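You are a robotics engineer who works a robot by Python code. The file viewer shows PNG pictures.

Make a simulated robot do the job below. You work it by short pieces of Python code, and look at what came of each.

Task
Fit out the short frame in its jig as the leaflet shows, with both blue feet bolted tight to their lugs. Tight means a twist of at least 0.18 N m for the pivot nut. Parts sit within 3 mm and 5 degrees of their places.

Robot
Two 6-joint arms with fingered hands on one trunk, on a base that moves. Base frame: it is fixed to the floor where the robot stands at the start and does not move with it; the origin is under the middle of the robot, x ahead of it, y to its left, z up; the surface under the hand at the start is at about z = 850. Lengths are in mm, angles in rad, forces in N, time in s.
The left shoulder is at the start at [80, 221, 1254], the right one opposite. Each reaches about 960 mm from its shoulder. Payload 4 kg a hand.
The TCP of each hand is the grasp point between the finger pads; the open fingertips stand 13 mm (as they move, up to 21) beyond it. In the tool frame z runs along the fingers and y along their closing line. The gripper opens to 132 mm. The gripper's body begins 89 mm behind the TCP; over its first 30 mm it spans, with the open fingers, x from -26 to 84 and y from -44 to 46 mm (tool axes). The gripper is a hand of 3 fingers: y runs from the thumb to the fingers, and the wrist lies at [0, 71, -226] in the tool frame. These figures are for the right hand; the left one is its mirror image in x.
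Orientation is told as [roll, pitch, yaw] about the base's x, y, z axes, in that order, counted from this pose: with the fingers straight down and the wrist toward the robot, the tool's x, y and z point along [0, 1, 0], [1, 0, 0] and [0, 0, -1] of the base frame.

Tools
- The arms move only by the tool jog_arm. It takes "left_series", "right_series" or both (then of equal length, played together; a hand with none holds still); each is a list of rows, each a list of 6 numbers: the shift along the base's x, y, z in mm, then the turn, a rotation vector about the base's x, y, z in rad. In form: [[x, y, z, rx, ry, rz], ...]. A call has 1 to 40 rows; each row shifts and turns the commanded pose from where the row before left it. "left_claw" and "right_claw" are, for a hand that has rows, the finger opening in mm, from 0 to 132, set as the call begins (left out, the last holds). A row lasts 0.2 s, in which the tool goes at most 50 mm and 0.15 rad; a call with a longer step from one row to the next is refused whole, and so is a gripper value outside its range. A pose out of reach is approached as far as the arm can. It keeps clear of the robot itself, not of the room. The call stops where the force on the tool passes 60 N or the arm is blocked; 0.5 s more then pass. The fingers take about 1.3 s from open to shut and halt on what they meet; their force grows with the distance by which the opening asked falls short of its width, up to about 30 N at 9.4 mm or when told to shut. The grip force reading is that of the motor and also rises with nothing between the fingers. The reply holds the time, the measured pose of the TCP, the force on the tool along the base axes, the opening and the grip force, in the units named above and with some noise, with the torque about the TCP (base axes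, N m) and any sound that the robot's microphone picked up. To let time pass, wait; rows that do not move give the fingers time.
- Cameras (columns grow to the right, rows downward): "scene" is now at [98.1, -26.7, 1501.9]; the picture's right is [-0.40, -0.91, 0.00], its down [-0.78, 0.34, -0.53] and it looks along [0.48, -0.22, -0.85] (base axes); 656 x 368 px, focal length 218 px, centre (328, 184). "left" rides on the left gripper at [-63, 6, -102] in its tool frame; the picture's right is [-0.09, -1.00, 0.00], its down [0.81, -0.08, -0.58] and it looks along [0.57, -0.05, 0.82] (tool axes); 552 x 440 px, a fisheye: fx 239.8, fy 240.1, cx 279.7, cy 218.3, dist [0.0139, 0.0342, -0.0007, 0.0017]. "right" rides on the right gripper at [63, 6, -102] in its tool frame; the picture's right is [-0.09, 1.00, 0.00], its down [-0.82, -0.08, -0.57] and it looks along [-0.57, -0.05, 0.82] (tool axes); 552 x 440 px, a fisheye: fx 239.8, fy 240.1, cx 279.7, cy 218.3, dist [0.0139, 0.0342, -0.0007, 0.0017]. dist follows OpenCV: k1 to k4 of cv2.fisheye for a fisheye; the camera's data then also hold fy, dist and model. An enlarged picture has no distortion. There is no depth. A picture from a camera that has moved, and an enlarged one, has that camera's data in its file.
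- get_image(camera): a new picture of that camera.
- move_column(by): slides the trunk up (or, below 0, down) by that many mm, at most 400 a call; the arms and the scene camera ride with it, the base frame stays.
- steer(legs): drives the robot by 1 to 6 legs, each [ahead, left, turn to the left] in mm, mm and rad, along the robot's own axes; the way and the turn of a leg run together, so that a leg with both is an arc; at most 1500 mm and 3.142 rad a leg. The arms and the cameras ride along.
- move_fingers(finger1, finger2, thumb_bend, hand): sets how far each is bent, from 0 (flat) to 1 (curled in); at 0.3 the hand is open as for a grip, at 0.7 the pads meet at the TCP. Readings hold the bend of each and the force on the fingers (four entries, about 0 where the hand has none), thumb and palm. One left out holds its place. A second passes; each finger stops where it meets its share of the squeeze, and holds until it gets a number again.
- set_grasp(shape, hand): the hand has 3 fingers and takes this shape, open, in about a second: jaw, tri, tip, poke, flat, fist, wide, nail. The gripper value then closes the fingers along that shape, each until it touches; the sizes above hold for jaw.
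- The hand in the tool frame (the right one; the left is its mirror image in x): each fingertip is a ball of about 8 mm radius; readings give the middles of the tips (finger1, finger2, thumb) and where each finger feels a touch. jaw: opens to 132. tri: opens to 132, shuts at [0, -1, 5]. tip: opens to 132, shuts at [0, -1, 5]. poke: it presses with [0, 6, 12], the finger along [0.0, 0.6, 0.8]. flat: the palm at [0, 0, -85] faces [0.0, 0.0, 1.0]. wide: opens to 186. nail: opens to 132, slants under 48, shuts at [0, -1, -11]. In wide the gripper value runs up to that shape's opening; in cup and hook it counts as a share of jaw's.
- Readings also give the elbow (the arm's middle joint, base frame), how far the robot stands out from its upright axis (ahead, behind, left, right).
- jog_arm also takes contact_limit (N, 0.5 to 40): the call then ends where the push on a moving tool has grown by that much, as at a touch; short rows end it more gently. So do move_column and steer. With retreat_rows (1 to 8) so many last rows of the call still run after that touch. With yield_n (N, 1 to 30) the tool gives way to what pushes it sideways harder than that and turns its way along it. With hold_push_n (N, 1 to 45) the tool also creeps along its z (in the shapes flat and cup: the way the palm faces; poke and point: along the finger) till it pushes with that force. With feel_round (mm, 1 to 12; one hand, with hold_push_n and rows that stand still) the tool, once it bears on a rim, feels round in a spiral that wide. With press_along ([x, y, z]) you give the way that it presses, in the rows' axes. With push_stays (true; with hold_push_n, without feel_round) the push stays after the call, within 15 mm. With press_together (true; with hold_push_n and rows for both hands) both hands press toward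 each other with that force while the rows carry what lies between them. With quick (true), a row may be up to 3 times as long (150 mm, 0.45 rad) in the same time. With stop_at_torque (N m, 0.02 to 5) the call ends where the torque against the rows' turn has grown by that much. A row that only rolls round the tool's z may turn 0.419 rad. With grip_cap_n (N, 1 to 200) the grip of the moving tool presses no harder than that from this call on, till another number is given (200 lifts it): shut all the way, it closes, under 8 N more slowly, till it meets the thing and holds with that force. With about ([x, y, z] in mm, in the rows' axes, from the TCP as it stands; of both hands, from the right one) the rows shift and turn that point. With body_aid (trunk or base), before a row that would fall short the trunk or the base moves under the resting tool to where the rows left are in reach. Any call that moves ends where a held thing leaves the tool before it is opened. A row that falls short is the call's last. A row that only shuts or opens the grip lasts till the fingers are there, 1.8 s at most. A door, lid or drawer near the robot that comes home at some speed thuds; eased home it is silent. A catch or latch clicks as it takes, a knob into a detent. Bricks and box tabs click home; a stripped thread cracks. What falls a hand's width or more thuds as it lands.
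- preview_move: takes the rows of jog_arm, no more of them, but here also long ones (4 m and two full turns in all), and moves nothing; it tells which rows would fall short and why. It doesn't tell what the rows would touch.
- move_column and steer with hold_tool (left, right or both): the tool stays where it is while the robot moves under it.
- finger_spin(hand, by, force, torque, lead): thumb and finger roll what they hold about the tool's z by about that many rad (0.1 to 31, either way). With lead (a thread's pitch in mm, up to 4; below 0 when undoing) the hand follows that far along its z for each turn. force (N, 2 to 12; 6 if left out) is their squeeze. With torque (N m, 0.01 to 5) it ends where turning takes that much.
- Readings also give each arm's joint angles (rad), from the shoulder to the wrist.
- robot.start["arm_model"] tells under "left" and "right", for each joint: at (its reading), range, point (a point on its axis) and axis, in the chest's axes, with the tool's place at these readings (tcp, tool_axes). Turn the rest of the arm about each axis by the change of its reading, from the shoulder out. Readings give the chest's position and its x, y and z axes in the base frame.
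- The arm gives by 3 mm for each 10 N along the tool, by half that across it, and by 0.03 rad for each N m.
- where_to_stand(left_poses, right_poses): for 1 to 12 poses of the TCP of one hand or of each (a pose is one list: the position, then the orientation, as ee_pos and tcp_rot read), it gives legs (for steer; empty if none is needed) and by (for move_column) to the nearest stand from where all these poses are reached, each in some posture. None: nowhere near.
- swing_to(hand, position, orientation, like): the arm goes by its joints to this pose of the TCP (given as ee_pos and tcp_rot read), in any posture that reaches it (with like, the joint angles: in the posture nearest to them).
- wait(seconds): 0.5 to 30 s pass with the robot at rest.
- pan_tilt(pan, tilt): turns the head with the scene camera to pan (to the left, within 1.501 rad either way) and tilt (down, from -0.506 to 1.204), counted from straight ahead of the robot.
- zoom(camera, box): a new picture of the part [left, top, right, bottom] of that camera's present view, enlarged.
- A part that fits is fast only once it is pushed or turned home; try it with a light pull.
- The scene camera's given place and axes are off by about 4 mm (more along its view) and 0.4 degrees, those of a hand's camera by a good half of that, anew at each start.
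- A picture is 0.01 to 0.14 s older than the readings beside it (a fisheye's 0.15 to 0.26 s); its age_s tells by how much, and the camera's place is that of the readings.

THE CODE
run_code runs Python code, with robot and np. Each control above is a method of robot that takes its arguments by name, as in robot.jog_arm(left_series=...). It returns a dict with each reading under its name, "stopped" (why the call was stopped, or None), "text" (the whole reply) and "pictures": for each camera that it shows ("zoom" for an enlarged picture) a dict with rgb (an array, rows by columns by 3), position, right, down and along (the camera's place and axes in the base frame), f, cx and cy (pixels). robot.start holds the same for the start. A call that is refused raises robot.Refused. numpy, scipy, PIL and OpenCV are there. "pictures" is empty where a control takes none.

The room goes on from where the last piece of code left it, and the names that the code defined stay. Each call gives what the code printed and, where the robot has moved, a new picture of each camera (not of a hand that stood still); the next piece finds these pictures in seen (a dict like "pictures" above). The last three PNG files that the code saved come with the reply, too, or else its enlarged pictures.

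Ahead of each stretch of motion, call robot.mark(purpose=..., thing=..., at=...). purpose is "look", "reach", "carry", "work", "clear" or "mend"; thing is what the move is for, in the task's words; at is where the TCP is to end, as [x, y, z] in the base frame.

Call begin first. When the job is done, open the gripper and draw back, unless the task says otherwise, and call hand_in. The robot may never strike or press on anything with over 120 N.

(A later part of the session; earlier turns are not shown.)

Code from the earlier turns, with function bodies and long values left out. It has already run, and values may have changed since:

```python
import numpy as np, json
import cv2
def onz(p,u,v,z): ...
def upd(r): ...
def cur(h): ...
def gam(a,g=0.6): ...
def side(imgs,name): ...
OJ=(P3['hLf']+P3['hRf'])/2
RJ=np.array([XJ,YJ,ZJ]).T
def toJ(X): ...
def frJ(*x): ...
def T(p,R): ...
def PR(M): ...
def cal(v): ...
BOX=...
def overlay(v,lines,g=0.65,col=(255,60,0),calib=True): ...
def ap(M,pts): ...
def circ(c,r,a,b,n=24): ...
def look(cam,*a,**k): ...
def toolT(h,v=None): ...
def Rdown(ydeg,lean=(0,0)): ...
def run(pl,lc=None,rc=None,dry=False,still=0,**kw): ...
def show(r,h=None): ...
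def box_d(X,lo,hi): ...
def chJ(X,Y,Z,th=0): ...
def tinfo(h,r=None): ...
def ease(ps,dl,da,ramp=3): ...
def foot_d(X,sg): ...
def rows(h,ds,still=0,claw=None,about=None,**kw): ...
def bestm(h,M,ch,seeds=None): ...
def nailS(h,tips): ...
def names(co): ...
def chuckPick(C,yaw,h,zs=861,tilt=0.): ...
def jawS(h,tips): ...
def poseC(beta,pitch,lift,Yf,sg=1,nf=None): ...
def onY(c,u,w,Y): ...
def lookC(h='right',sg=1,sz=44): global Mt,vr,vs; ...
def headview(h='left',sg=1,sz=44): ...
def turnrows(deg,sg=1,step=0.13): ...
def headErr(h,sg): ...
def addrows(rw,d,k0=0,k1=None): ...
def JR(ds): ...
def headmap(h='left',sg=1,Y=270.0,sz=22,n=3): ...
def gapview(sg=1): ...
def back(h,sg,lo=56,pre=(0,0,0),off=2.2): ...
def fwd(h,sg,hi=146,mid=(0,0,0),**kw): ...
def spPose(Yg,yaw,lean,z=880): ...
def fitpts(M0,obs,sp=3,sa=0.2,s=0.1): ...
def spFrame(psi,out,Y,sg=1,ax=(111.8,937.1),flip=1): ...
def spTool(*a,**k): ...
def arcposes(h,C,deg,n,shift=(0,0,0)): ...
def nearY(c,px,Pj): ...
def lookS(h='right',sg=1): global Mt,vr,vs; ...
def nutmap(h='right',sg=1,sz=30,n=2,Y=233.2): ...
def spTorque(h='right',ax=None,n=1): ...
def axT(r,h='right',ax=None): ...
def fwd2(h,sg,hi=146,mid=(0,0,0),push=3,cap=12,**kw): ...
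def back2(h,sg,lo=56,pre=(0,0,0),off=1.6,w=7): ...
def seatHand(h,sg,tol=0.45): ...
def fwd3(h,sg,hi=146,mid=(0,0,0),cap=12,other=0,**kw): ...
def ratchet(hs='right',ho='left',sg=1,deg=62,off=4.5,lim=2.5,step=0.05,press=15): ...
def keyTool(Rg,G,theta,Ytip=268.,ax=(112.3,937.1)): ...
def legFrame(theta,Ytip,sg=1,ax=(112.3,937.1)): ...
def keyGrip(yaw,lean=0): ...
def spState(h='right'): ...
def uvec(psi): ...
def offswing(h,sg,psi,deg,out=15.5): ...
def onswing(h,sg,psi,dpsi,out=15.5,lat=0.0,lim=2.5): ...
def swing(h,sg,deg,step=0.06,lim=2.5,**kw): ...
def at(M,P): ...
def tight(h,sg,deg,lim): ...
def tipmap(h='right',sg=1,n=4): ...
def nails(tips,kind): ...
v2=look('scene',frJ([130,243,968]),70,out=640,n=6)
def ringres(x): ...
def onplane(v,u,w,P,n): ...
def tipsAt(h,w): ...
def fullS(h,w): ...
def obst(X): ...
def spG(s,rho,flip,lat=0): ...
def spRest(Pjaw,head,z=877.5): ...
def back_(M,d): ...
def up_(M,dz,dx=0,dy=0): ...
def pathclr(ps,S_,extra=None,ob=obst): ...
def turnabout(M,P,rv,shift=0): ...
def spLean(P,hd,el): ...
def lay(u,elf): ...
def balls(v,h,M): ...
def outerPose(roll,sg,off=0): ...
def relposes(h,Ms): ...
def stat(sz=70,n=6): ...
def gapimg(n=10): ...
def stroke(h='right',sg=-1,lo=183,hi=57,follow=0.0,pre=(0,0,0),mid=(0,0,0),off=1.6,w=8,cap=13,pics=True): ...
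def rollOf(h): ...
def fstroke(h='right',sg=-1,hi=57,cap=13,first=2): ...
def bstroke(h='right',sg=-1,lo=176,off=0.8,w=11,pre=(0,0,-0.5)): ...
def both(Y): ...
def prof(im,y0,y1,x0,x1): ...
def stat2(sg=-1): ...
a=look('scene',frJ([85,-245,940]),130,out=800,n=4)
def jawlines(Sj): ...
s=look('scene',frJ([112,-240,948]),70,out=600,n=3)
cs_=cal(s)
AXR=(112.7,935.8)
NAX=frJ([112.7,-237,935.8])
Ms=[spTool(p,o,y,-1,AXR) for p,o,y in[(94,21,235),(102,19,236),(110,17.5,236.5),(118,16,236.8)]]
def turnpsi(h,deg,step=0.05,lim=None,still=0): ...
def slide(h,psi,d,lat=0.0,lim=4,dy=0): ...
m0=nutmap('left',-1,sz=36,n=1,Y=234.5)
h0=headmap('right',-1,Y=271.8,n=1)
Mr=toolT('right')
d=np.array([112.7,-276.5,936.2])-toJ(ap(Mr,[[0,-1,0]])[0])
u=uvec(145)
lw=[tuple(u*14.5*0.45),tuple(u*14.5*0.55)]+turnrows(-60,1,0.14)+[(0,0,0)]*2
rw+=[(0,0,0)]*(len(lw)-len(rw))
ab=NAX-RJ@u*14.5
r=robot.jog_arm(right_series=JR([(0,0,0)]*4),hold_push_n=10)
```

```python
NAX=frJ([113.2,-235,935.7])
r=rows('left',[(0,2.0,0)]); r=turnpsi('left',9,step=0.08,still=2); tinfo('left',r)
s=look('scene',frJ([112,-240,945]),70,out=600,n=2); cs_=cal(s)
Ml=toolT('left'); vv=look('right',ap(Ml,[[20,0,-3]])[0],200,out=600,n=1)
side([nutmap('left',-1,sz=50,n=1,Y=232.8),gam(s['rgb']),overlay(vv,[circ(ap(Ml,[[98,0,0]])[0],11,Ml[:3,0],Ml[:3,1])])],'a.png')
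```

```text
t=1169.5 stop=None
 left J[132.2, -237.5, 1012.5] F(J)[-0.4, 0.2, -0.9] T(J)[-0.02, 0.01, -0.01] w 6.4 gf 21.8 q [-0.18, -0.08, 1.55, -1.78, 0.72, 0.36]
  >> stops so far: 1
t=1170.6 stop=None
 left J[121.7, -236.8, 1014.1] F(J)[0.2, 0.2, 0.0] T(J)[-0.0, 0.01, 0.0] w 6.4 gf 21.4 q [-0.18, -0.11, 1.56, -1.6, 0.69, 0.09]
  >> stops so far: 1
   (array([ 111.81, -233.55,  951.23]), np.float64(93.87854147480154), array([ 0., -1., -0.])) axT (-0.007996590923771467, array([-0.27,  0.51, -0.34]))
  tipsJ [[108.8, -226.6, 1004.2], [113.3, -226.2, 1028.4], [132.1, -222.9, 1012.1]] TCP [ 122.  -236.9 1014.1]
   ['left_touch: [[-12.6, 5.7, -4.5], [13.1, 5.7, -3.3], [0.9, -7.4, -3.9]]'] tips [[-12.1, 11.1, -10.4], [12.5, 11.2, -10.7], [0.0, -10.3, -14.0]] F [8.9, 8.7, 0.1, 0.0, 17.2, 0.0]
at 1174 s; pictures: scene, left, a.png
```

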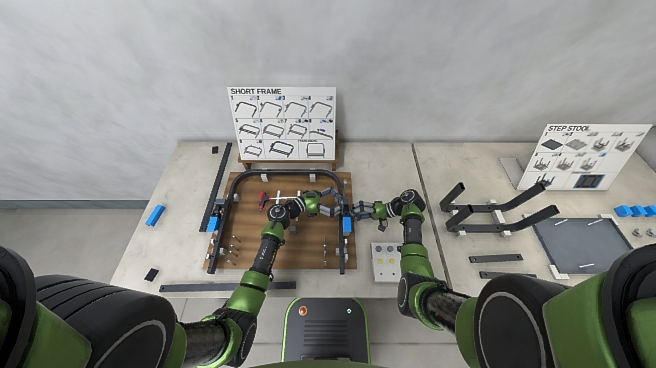

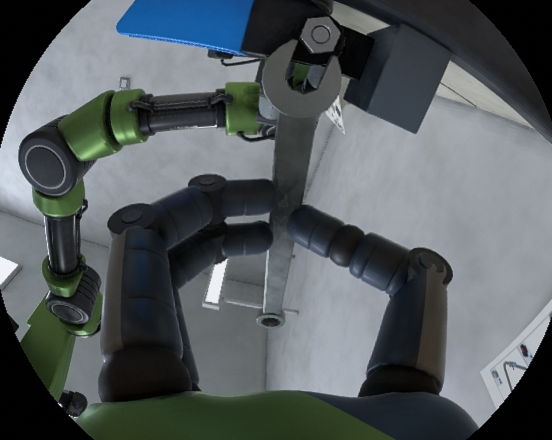

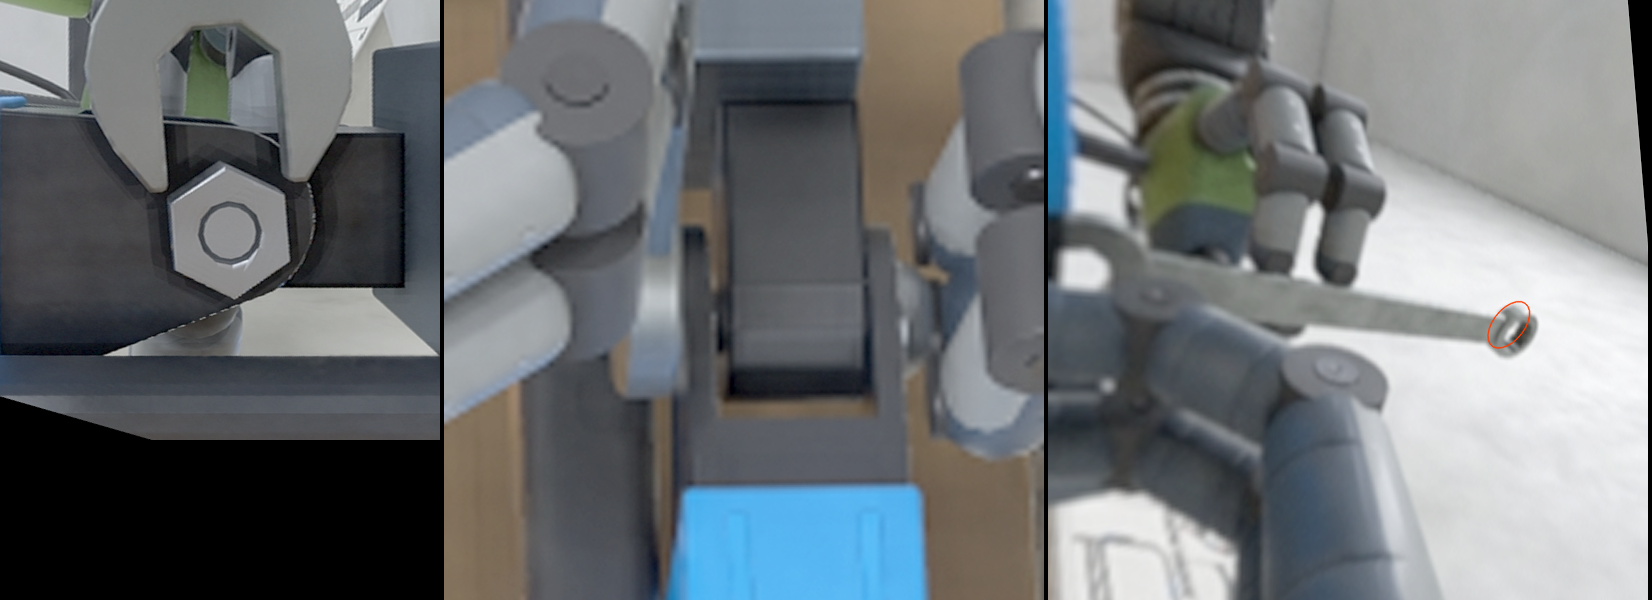

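```python
r=slide('left',94.5,-15.2); m0=nutmap('left',-1,sz=36,n=1,Y=232.8)
if not r['stopped']:
    r=turnpsi('left',51,lim=7,still=3); show(r,'right')
side([m0,nutmap('left',-1,sz=36,n=1,Y=232.8)],'a.png')
```

```text
t=1177.7 stop=None
 left J[121.6, -236.9, 999.7] F(J)[-0.6, 0.1, -1.2] T(J)[0.01, 0.01, -0.03] w 6.2 gf 21.8 q [-0.18, -0.1, 1.5, -1.54, 0.69, 0.02]
  >> stops so far: 1
   (array([ 111.54, -234.08,  936.34]), np.float64(93.95979718877682), array([ 0., -1., -0.]))
t=1183.4 stop=None
 left J[69.9, -237.6, 983.1] F(J)[-0.3, -0.3, 2.1] T(J)[0.05, -0.1, -0.07] w 6.9 gf 22.1 q [-0.21, -0.11, 1.27, -0.79, 1.14, -1.34]
  >> stops so far: 1
   (array([ 112.4 , -234.56,  935.31]), np.float64(144.84432359759833), array([ 0., -1., -0.])) axT (-0.02338989942944115, array([-0.27, -0.44,  2.17]))
t=1183.4 stop=None
 right J[114.4, -263.9, 936.6] F(J)[0.8, -7.3, -0.7] T(J)[-0.01, -0.0, 0.0] w 0.0 gf 11.8 q [0.24, 0.11, 1.25, -2.32, 1.66, 1.29]
  >> stops so far: 1
at 1185 s; pictures: scene, left, a.png
```

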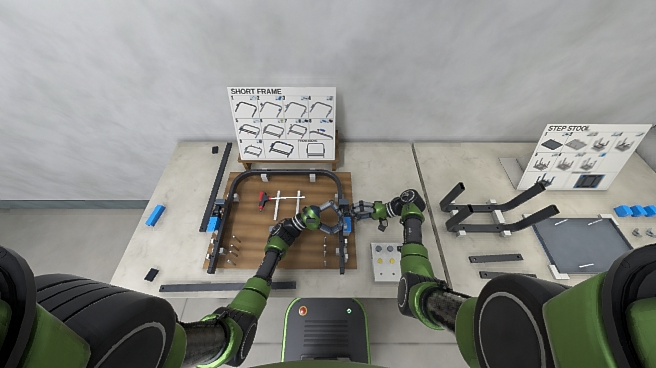

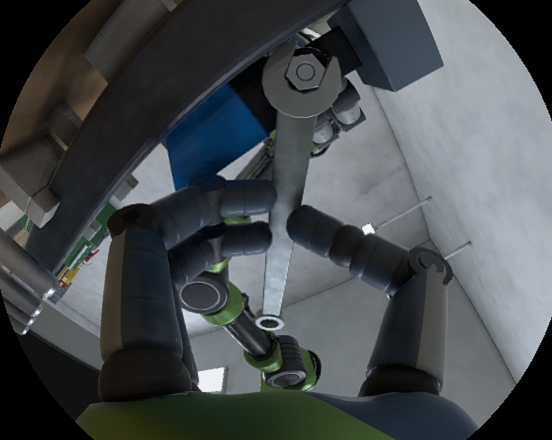

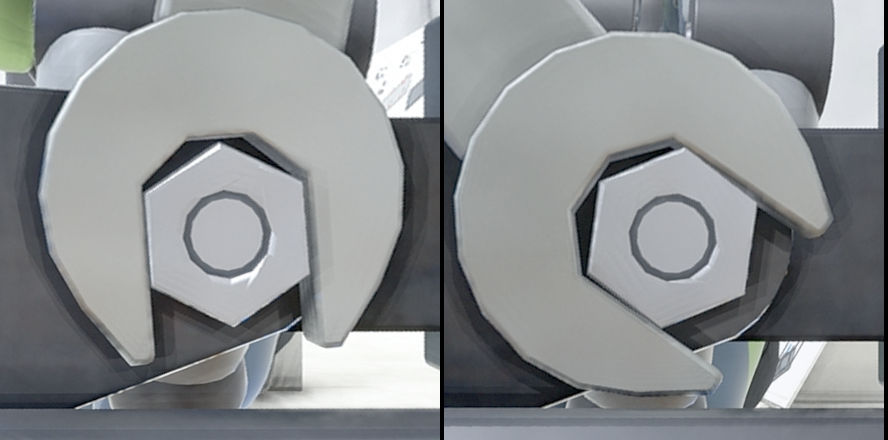

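```python
def offback(h,psi,deg,out=16.5,unload=2.0):
    u=uvec(psi); ab=(NAX-cur(h)[0]).round(2).tolist()
    r=robot.jog_arm(**{h+'_series':JR([(0,0,0,0,np.radians(unload),0),(0,0,0,0,0,0)]+[tuple(u*out/4)]*4)},about=ab,contact_limit=5); upd(r)
    if r['stopped']: show(r,h); return r
    r=robot.jog_arm(**{h+'_series':JR(turnrows(-(deg-unload),1,0.14)+[(0,0,0)]*2)},about=(NAX-cur(h)[0]).round(2).tolist()); show(r,h); print('  ',spState(h)); return r
NAX=frJ([112.8,-235,935.6])
r=offback('left',143,63)
side([nutmap('left',-1,sz=50,n=1,Y=232.8),gam(look('scene',frJ([112,-244,937]),50,out=900,n=3)['rgb'])[150:750]],'a.png')
```

```text
t=1190.8 stop=None
 left J[138.0, -236.8, 1011.9] F(J)[0.5, 0.1, -1.0] T(J)[-0.03, 0.01, 0.01] w 6.9 gf 22.2 q [-0.17, -0.06, 1.54, -1.83, 0.75, 0.45]
  >> stops so far: 1
   (array([ 114.76, -234.05,  952.71]), np.float64(81.50599962300114), array([ 0., -1.,  0.]))
at 1193 s; pictures: scene, left, a.png
```

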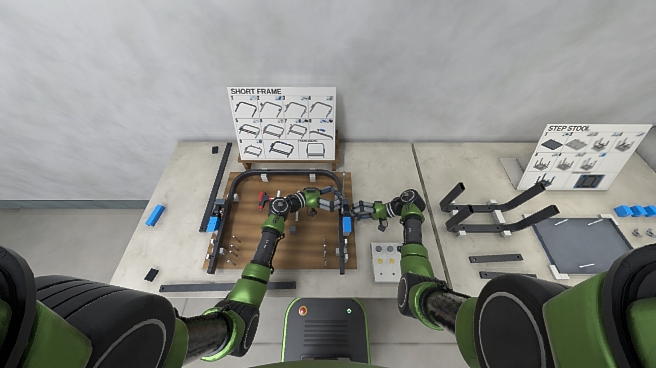

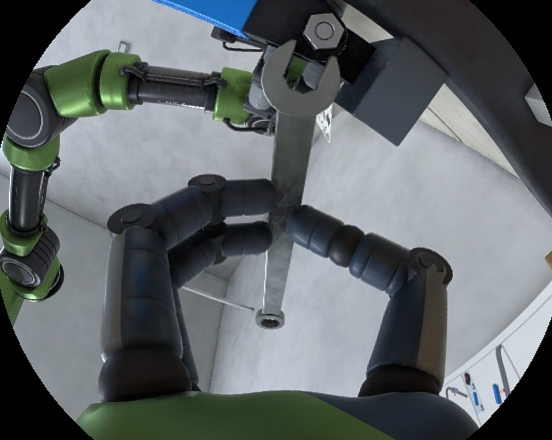

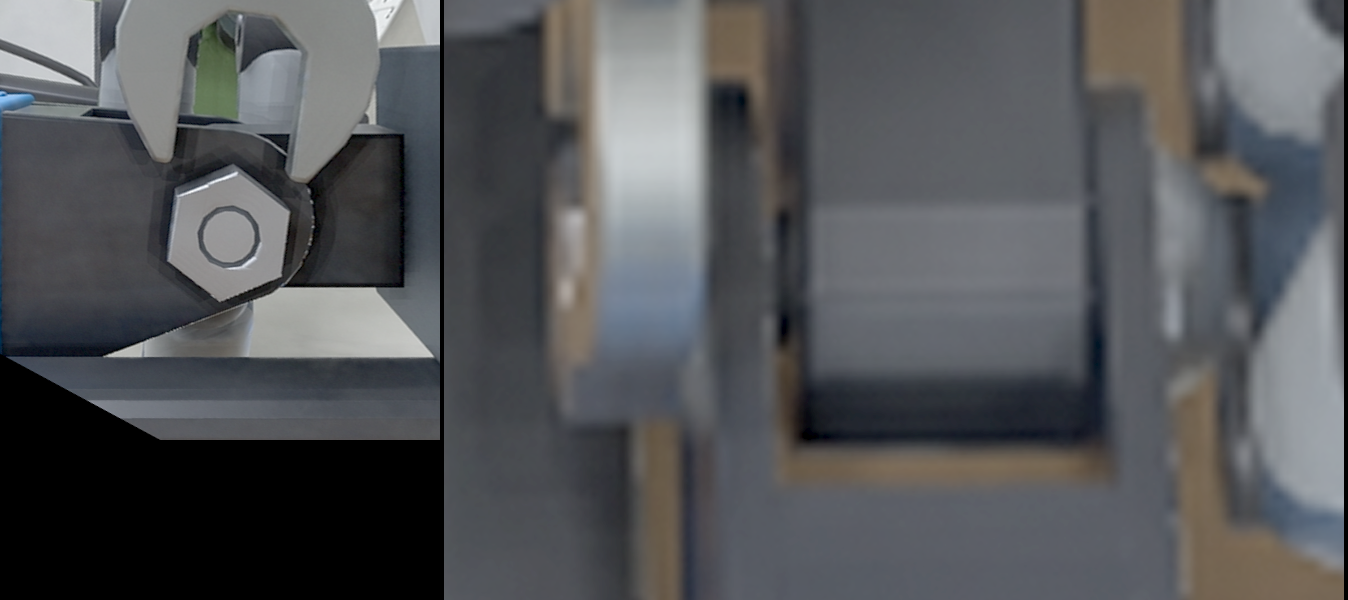

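```python
r=slide('left',83,-16.6,lat=-0.7,dy=0.3); m0=nutmap('left',-1,sz=36,n=1,Y=232.8)
if not r['stopped']:
    r=turnpsi('left',63,step=0.07,lim=8,still=3); show(r,'right')
side([m0,nutmap('left',-1,sz=36,n=1,Y=232.8)],'a.png')
```

```text
t=1197.2 stop=None
 left J[134.5, -238.0, 996.6] F(J)[0.4, -0.7, -0.5] T(J)[-0.04, 0.04, 0.0] w 6.9 gf 22.5 q [-0.17, -0.06, 1.49, -1.78, 0.74, 0.38]
  >> stops so far: 1
   (array([ 111.55, -234.7 ,  937.16]), np.float64(81.50243566059301), array([ 0., -1.,  0.]))
t=1202.4 stop=None
 left J[69.9, -235.6, 982.6] F(J)[-0.1, -0.3, 1.5] T(J)[-0.01, -0.05, -0.03] w 7.0 gf 21.9 q [-0.2, -0.1, 1.26, -0.79, 1.15, -1.34]
  >> stops so far: 1
   (array([ 112.99, -232.73,  935.02]), np.float64(144.99653260654202), array([ 0., -1.,  0.])) axT (-0.013905865162616715, array([-0.12, -0.55,  1.03]))
t=1202.4 stop=None
 right J[114.4, -263.9, 936.6] F(J)[0.1, -7.0, -1.5] T(J)[0.03, -0.02, 0.01] w 0.0 gf 11.8 q [0.24, 0.11, 1.26, -2.32, 1.66, 1.29]
  >> stops so far: 1
at 1204 s; pictures: scene, left, a.png
```

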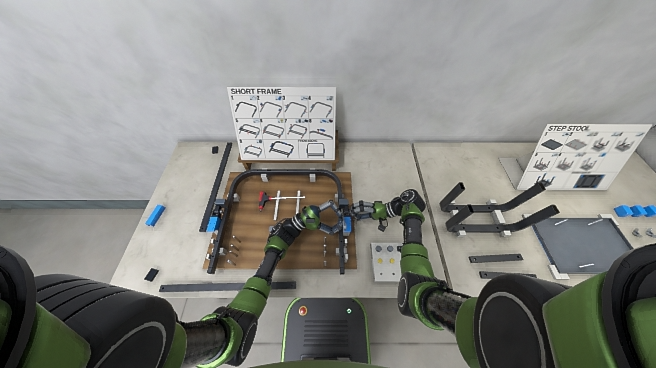

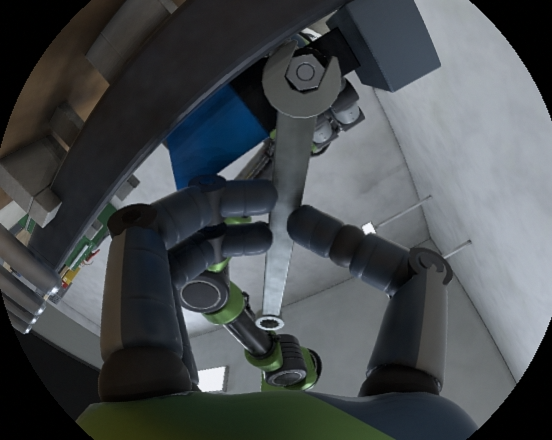

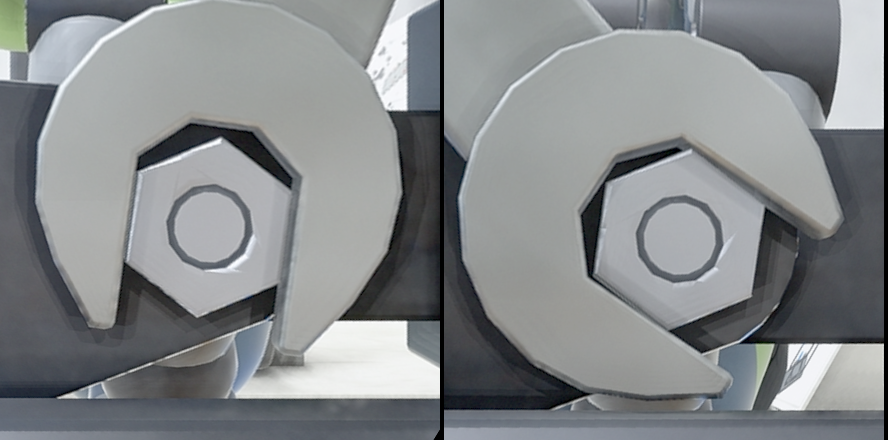

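```python
hA=headmap('right',-1,Y=266.5,sz=22,n=2)
r=offback('left',143,63)
side([nutmap('left',-1,sz=50,n=1,Y=232.8),hA,headmap('right',-1,Y=266.5,sz=22,n=2),gam(look('scene',frJ([112,-244,937]),50,out=600,n=3)['rgb'])[80:520]],'a.png')
```

```text
t=1210.8 stop=None
 left J[138.3, -235.9, 1012.7] F(J)[-0.0, 0.7, -0.7] T(J)[-0.0, 0.02, 0.02] w 7.7 gf 21.9 q [-0.17, -0.07, 1.55, -1.83, 0.74, 0.45]
  >> stops so far: 1
   (array([ 114.86, -233.04,  953.47]), np.float64(81.96312484374258), array([ 0., -1.,  0.]))
at 1214 s; pictures: scene, left, a.png
```

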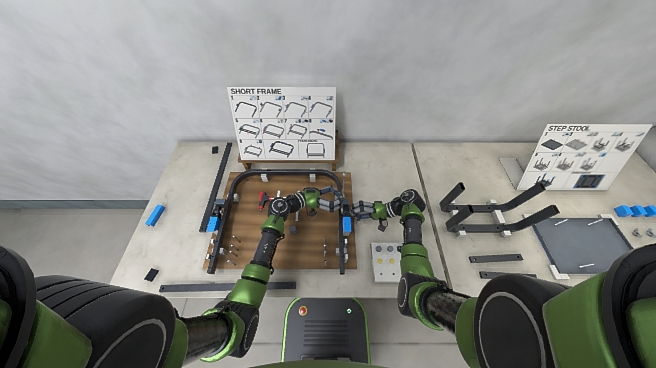

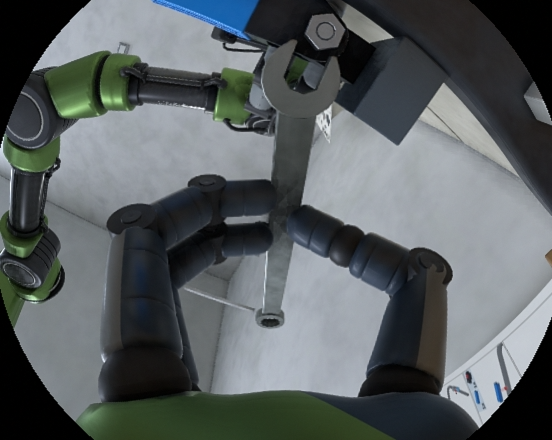

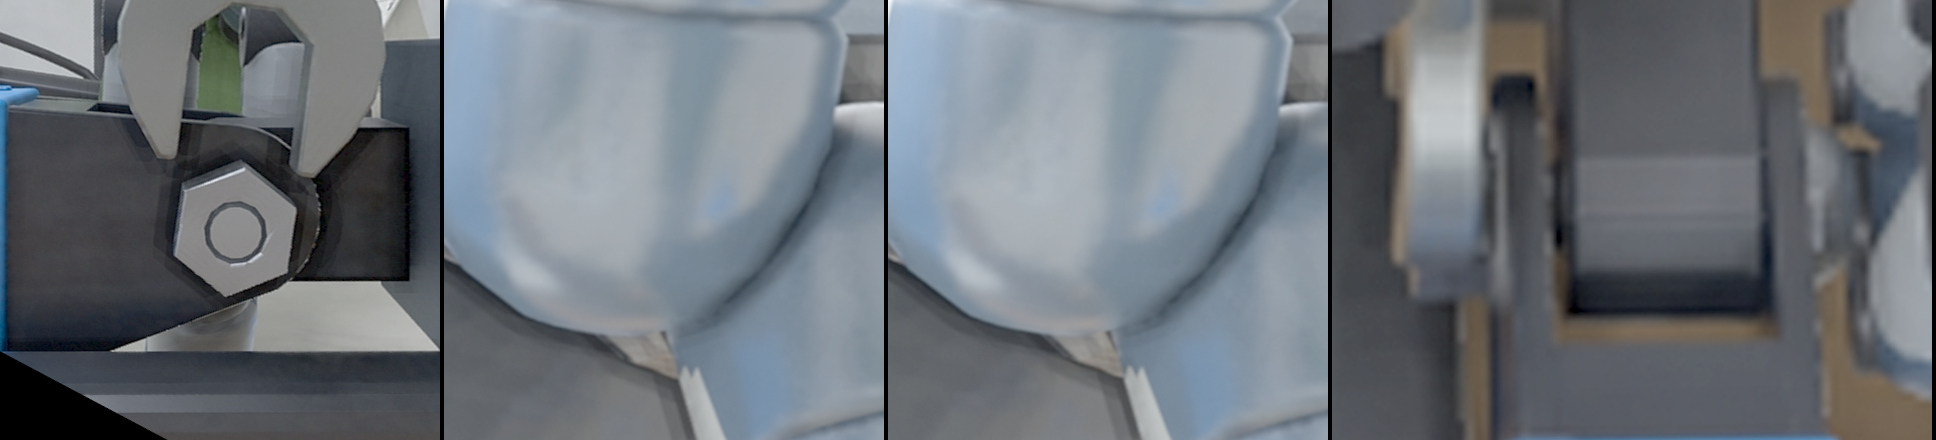

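```python
def facet(): 
    a=headmap('right',-1,Y=266.5,sz=22,n=2)[300:420,130:290]; return cv2.resize(a,None,fx=3,fy=3,interpolation=cv2.INTER_CUBIC)
f0=facet()
r=slide('left',83.5,-17.0,lat=-0.9,dy=-0.7); m0=nutmap('left',-1,sz=36,n=1,Y=232.8)
if not r['stopped']:
    r=turnpsi('left',63,step=0.07,lim=8,still=3); show(r,'right')
side([m0,nutmap('left',-1,sz=36,n=1,Y=232.8),f0,facet()],'a.png')
```

```text
t=1219.0 stop=None
 left J[136.4, -236.5, 995.5] F(J)[0.1, -0.3, 0.0] T(J)[-0.01, 0.03, 0.01] w 7.4 gf 22.2 q [-0.17, -0.06, 1.49, -1.78, 0.73, 0.37]
  >> stops so far: 1
   (array([ 113.61, -233.64,  936.32]), np.float64(81.81610056320704), array([ 0., -1., -0.]))
t=1224.2 stop=None
 left J[71.0, -237.4, 983.6] F(J)[-0.0, 0.2, -0.1] T(J)[-0.04, 0.0, -0.03] w 7.3 gf 22.3 q [-0.21, -0.11, 1.28, -0.8, 1.13, -1.33]
  >> stops so far: 1
   (array([ 112.84, -233.89,  935.71]), np.float64(144.36103605991062), array([ 0., -1.,  0.])) axT (0.015868984279058706, array([ 0.62, -0.01, -0.43]))
t=1224.2 stop=None
 right J[114.4, -263.8, 936.7] F(J)[-0.4, -7.0, -0.4] T(J)[0.03, 0.0, -0.02] w 0.0 gf 12.1 q [0.24, 0.11, 1.26, -2.32, 1.66, 1.29]
  >> stops so far: 1
at 1227 s; pictures: scene, left, a.png
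```

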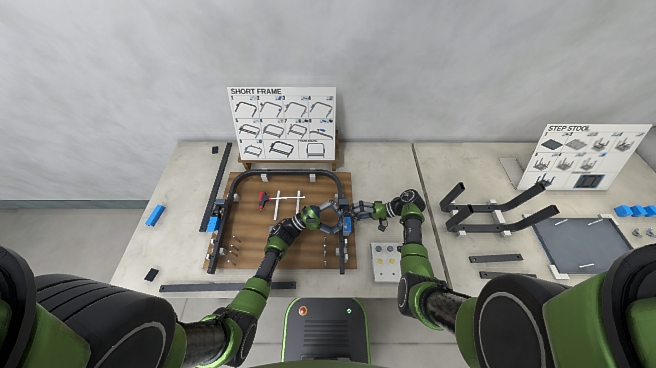

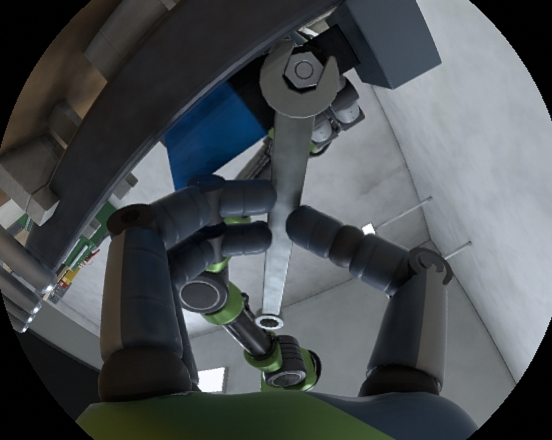

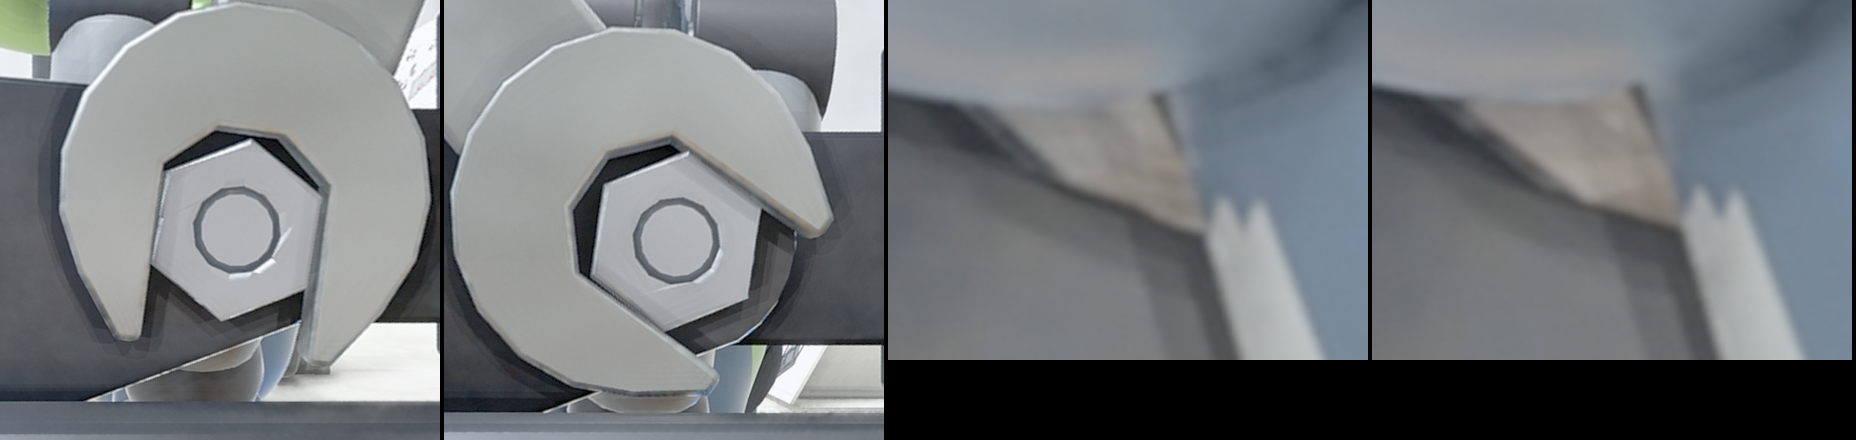

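```python
def ymap(v,sg,z=936.3,w=1500):
    c=cal(v); Y=np.linspace(226,276,w); X=np.linspace(124,100,int(w*24/50)); U,V=np.meshgrid(Y,X); W=np.c_[V.ravel(),sg*U.ravel(),np.full(U.size,z)]@RJ.T+OJ-c['position']
    zz=W@c['along']; mu=(c['cx']+c['f']*(W@c['right'])/zz-0.5).reshape(U.shape); mv=(c['cy']+c['f']*(W@c['down'])/zz-0.5).reshape(U.shape)
    im=cv2.remap(gam(v['rgb'],0.6),mu.astype(np.float32),mv.astype(np.float32),cv2.INTER_CUBIC)[130:-110].copy()
    for y in range(228,276,2): u=int((y-226)/50*w); cv2.line(im,(u,im.shape[0]-22),(u,im.shape[0]),(255,0,0),1); cv2.putText(im,str(y),(u-16,im.shape[0]-26),0,0.5,(255,255,0),1)
    return im
vq=look('scene',frJ([112,-246,937]),64,out=1000,n=8)
side([np.vstack([ymap(v2,1),ymap(vq,-1),ymap(a,-1)])],'a.png')
```

```text
at 1231 s; pictures: a.png
```

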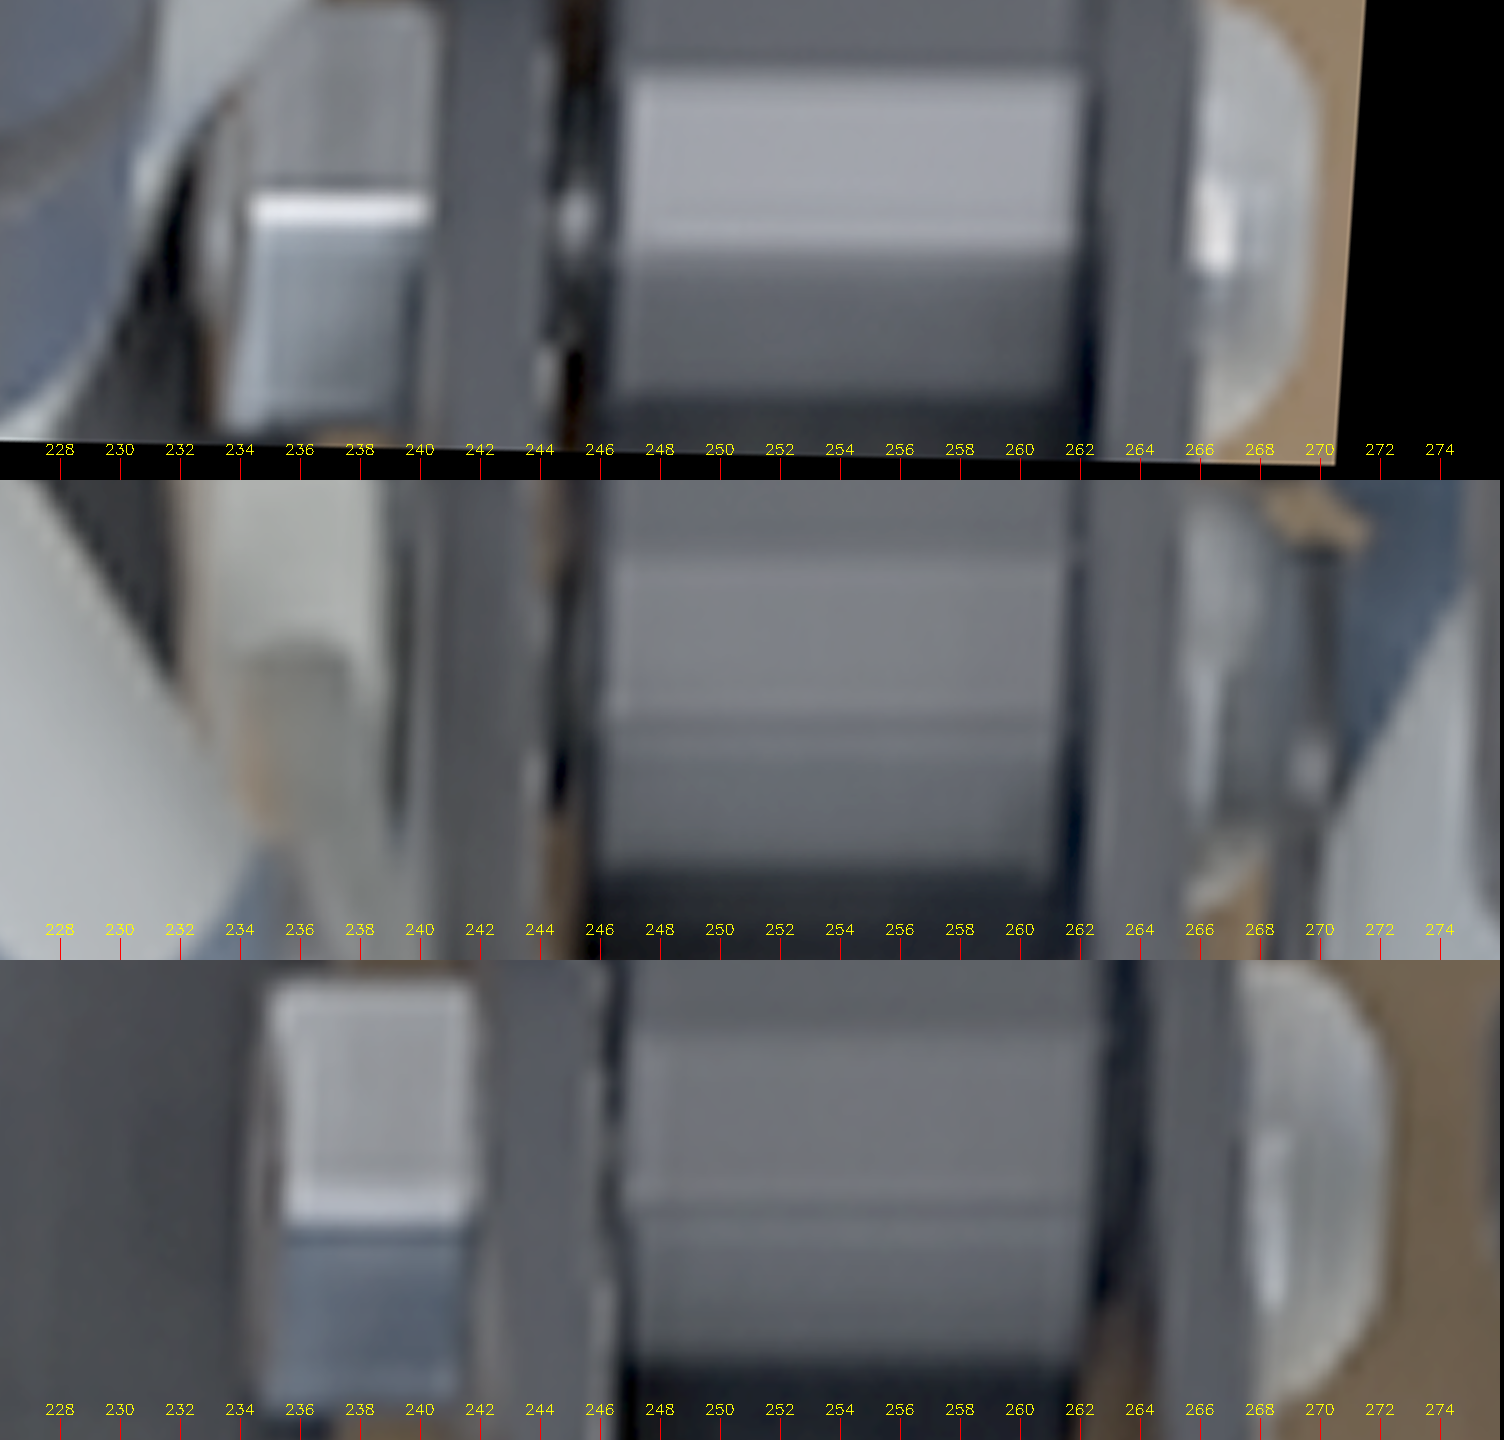

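```python
upd(robot.jog_arm(right_series=JR([(0,0,0)]*3),hold_push_n=14,grip_cap_n=20))
rowsI=[]
for k in range(2):
    r=offback('left',143,62.5)
    if r['stopped']: break
    f0=facet(); g_=ymap(look('scene',frJ([112,-246,937]),64,out=1000,n=2),-1,w=750); ma=nutmap('left',-1,sz=50,n=1,Y=232.8)
    P,psi,_=spState('left'); e=np.array([112.9,-234.0,936.0])-P
    r=slide('left',83.5,float(e@uvec(83.5)),lat=float(np.clip(e@uvec(173.5),-1.5,1.5)),dy=float(np.clip(e[1],-1,1)*0.7))
    if r['stopped']: rowsI.append(np.hstack([ma[40:400],f0,f0])); break
    r=turnpsi('left',144.6-spState('left')[1],step=0.07,lim=8,still=3)
    rowsI.append(np.hstack([ma[40:400],f0,facet()]))
    if r['stopped'] or axT(r,'left')[0]>0.12: break
side([np.vstack(rowsI)],'a.png'); side([nutmap('left',-1,sz=36,n=1,Y=232.8),g_],'b.png')
```

```text
t=1238.8 stop=None
 left J[138.0, -238.4, 1013.2] F(J)[0.0, 0.4, -0.5] T(J)[0.04, -0.0, 0.01] w 1.3 gf 22.6 q [-0.17, -0.06, 1.54, -1.83, 0.74, 0.44]
  >> stops so far: 1
   (array([ 115.41, -234.66,  953.56]), np.float64(82.3068218833017), array([-0., -1.,  0.]))
t=1240.6 stop=None
 left J[134.8, -235.6, 995.6] F(J)[-1.1, 0.5, 1.1] T(J)[0.03, -0.04, 0.0] w 0.1 gf 22.1 q [-0.17, -0.06, 1.49, -1.77, 0.74, 0.36]
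  >> stops so far: 1
   (array([ 112.34, -232.41,  935.82]), np.float64(82.36080411249394), array([-0., -1.,  0.]))
t=1244.5 stop=None
 left J[69.5, -237.5, 982.8] F(J)[-0.9, -0.2, -0.1] T(J)[0.03, -0.02, -0.02] w 0.1 gf 21.8 q [-0.2, -0.1, 1.26, -0.79, 1.14, -1.33]
  >> stops so far: 1
   (array([ 112.08, -234.25,  935.09]), np.float64(144.51314098865902), array([ 0., -1.,  0.])) axT (-0.03271158555180372, array([-1.01,  0.05,  0.7 ]))
t=1247.9 stop=stopped in row 6 (left hand): the held thing left the tool; the commanded pose is now the measured one
 left J[89.8, -235.5, 1012.7] F(J)[0.1, 0.5, 0.4] T(J)[-0.01, -0.02, 0.02] w 0.1 gf 21.7 q [-0.2, -0.17, 1.52, -1.13, 0.77, -0.62]
  >> heard: thud, thud | stops so far: 1 | stopped in row 6 (left hand): the held thing left the tool; the commanded pose is now the measured one
   (array([ 104.46, -232.15,  950.33]), np.float64(116.25300179967738), array([-0., -1., -0.]))
at 1249 s; pictures: scene, left, a.png, b.png
```

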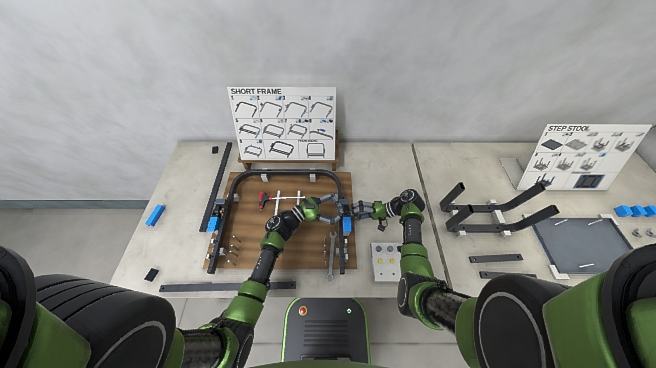

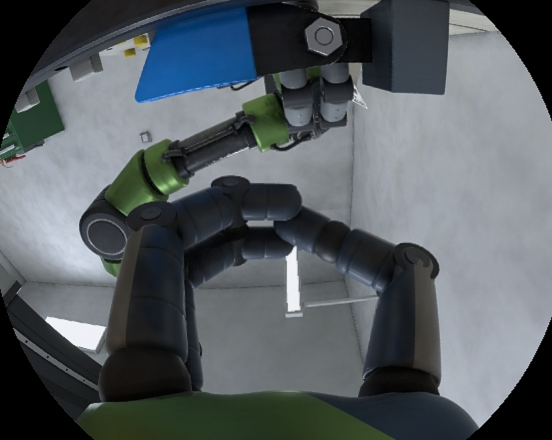

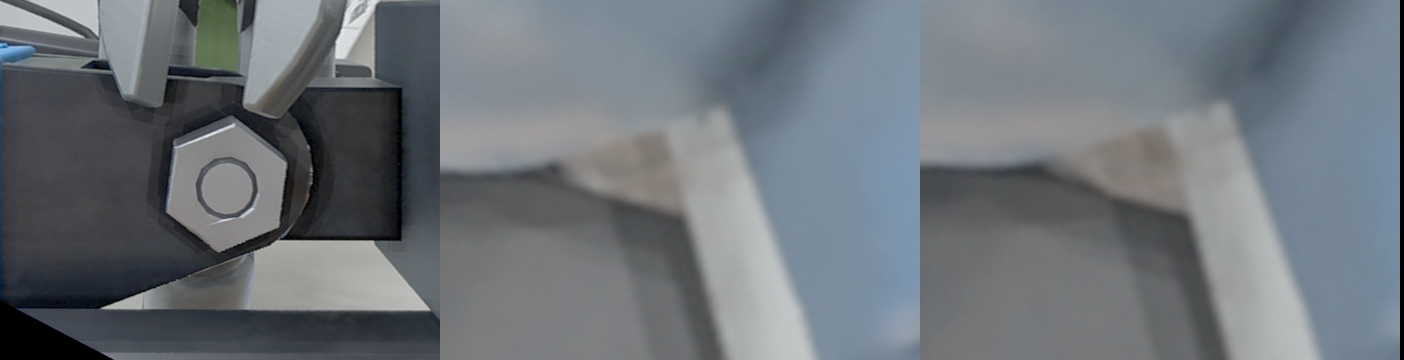

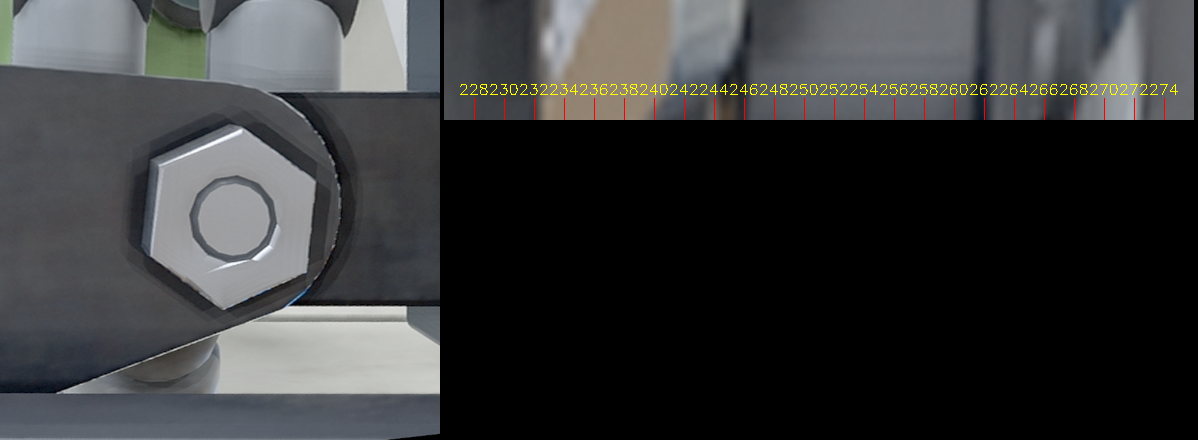

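```python
s1=look('scene',frJ([0,-190,870]),260,out=1000,n=5); l1=look('left',frJ([20,-195,870]),240,out=800,n=1)
side([gam(s1['rgb']),gam(l1['rgb'])],'a.png')
```

```text
at 1254 s; pictures: a.png
```

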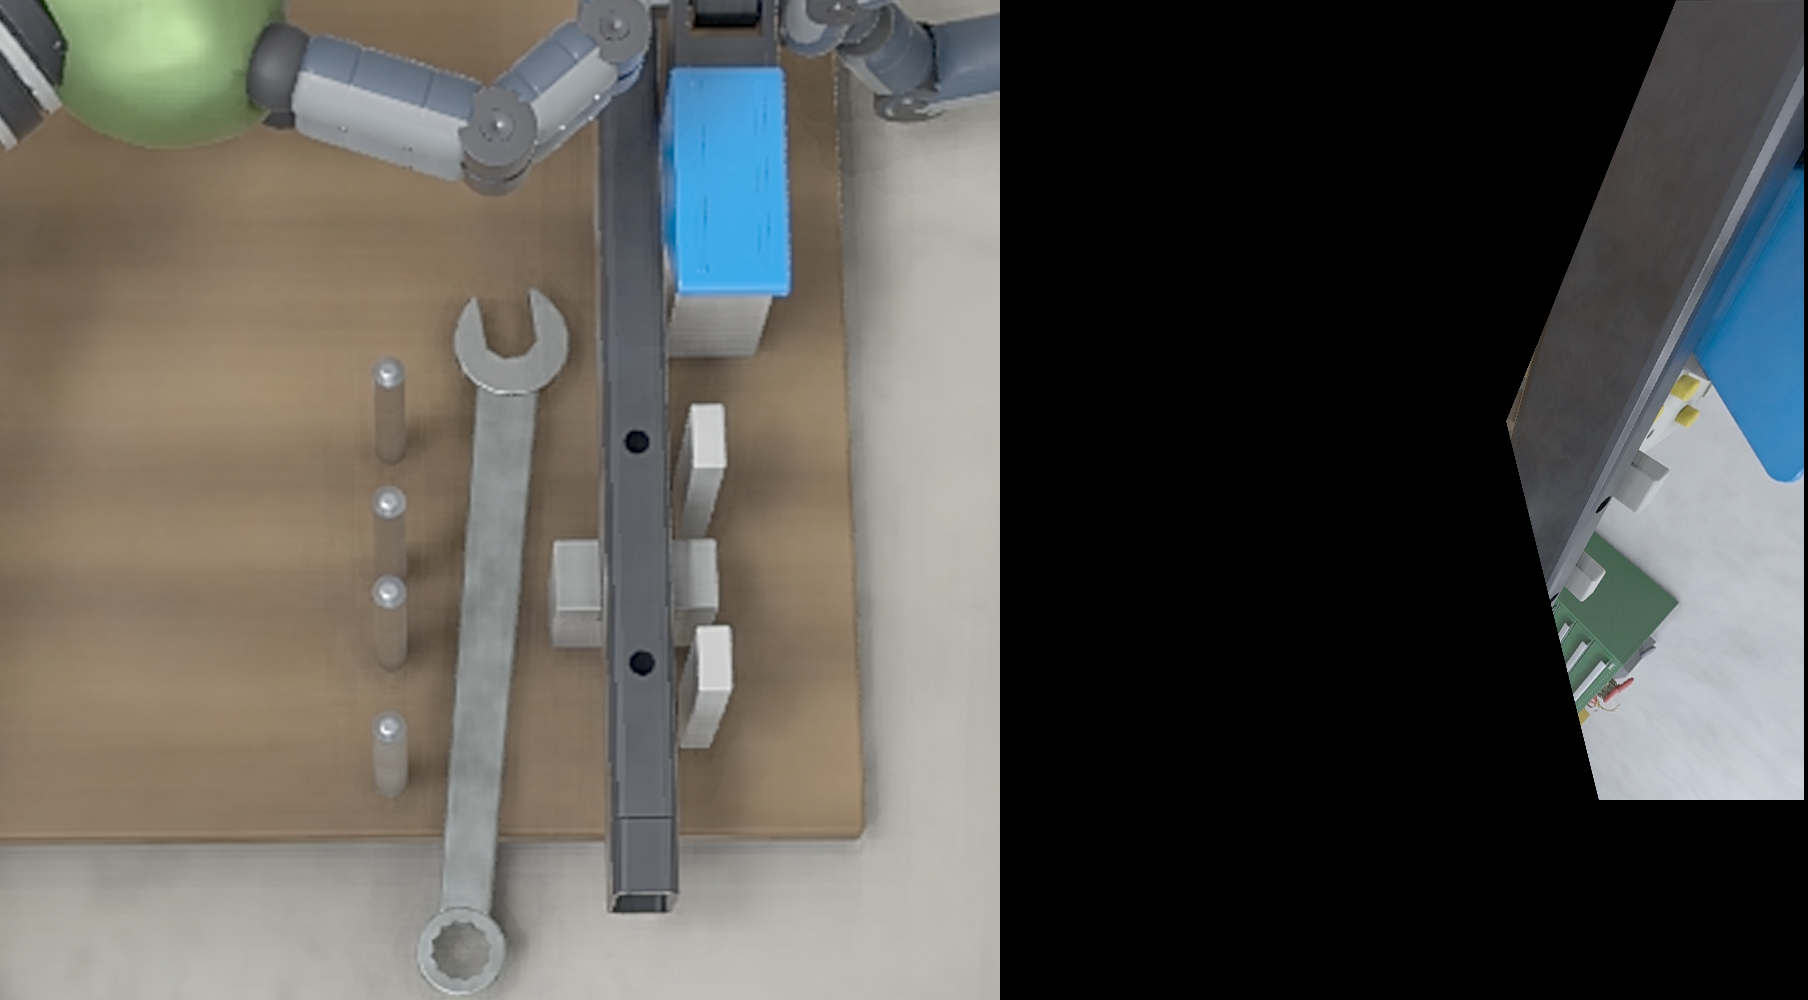

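```python
c_=cal(s1); RG=toJ(onz(c_,461,950,868)); JW=toJ(onz(c_,511,341,867.5)); print(RG,JW,np.linalg.norm(RG-JW),np.degrees(np.arctan2(*(JW-RG)[[1,0]])))
print('board edge',toJ(onz(c_,300,836,861)).round(1),'tube end',toJ(onz(c_,643,892,922)).round(1),'step',toJ(onz(c_,643,817,922)).round(1),'support',toJ(onz(c_,553,541,900)).round(1),toJ(onz(c_,553,645,861)).round(1))
def obstR(X):
    Xm=X*[1,-1,1]; d=[np.minimum(foot_d(X,-1),box_d(Xm,[-50,207,860],[-22,252,905])),np.where(X[:,0]>-92,X[:,2]-861,X[:,2]-849.5)]
    d.append(np.min([np.hypot(np.hypot(X[:,0]-x,X[:,1]+170),np.maximum(0,X[:,2]-925))-4 for x in(16,-17,-39,-72)],0)); d.append(box_d(X,*BOX['stopsR'])); d.append(box_d(X,[-165,-70,849],[-125,425,862])); return np.array(d)
def ringG(yaw,lean=(0,0)):
    R_=Rdown(yaw,lean); return T(frJ([RG[0],RG[1],864.5])-R_@[0,-2.0,4.7],R_)
for h in('left','right'):
  for yaw in(70,80,-115,-125,-135):
    M=ringG(yaw); print(h,yaw,pathclr([PR(M)],fullS(h,28),ob=obstR)[0],[bestm(h,M,chJ(*c))[0] for c in[(-353,-173,1484),(-353,-173,1580),(-420,-173,1520),(-485,-190,1520)]])
side([ymap(look('scene',frJ([112,-246,937]),64,out=1000,n=6),-1)],'a.png')
```

```text
[-114.86 -187.2   868.  ] [  44.46 -201.39  867.5 ] 159.95743883922495 -5.0899231947183905
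board edge [ -84.7 -146.9  861. ] tube end [-109.8 -229.2  922. ] step [ -92.  -229.6  922. ] support [ -18.6 -210.3  900. ] [ -35.5 -211.4  861. ]
left 70 [ 6.7 -7.7 10.2 38.7 72. ] [0.11, 0.16, 0.26, 0.39]
left 80 [-0.1  3.8 15.2 46.3 71.2] [0.08, 0.13, 0.23, 0.35]
left -115 [ 1.6  3.8 16.2 45.7 84.5] [-0.58, 0.18, 0.12, 0.22]
left -125 [ 8.5  3.8  9.1 52.2 89.8] [0.02, 0.26, 0.21, 0.32]
left -135 [14.4  3.8  2.  56.7 94.7] [0.12, 0.31, 0.31, 0.41]
right 70 [ 6.7 -7.7 10.2 53.1 72. ] [-2.77, -0.32, -1.64, -1.19]
right 80 [-0.1  3.8 15.2 46.3 71.2] [-2.44, -0.02, -1.16, -0.61]
right -115 [ 1.6  3.8 16.2 28.1 84.5] [-0.58, 0.02, 0.1, 0.27]
right -125 [ 8.5  3.8  9.1 25.4 89.8] [-0.7, -0.05, 0.09, 0.25]
right -135 [14.4  3.8  2.  25.4 94.7] [-0.64, 0.01, -0.2, 0.08]
at 1258 s; pictures: a.png
```

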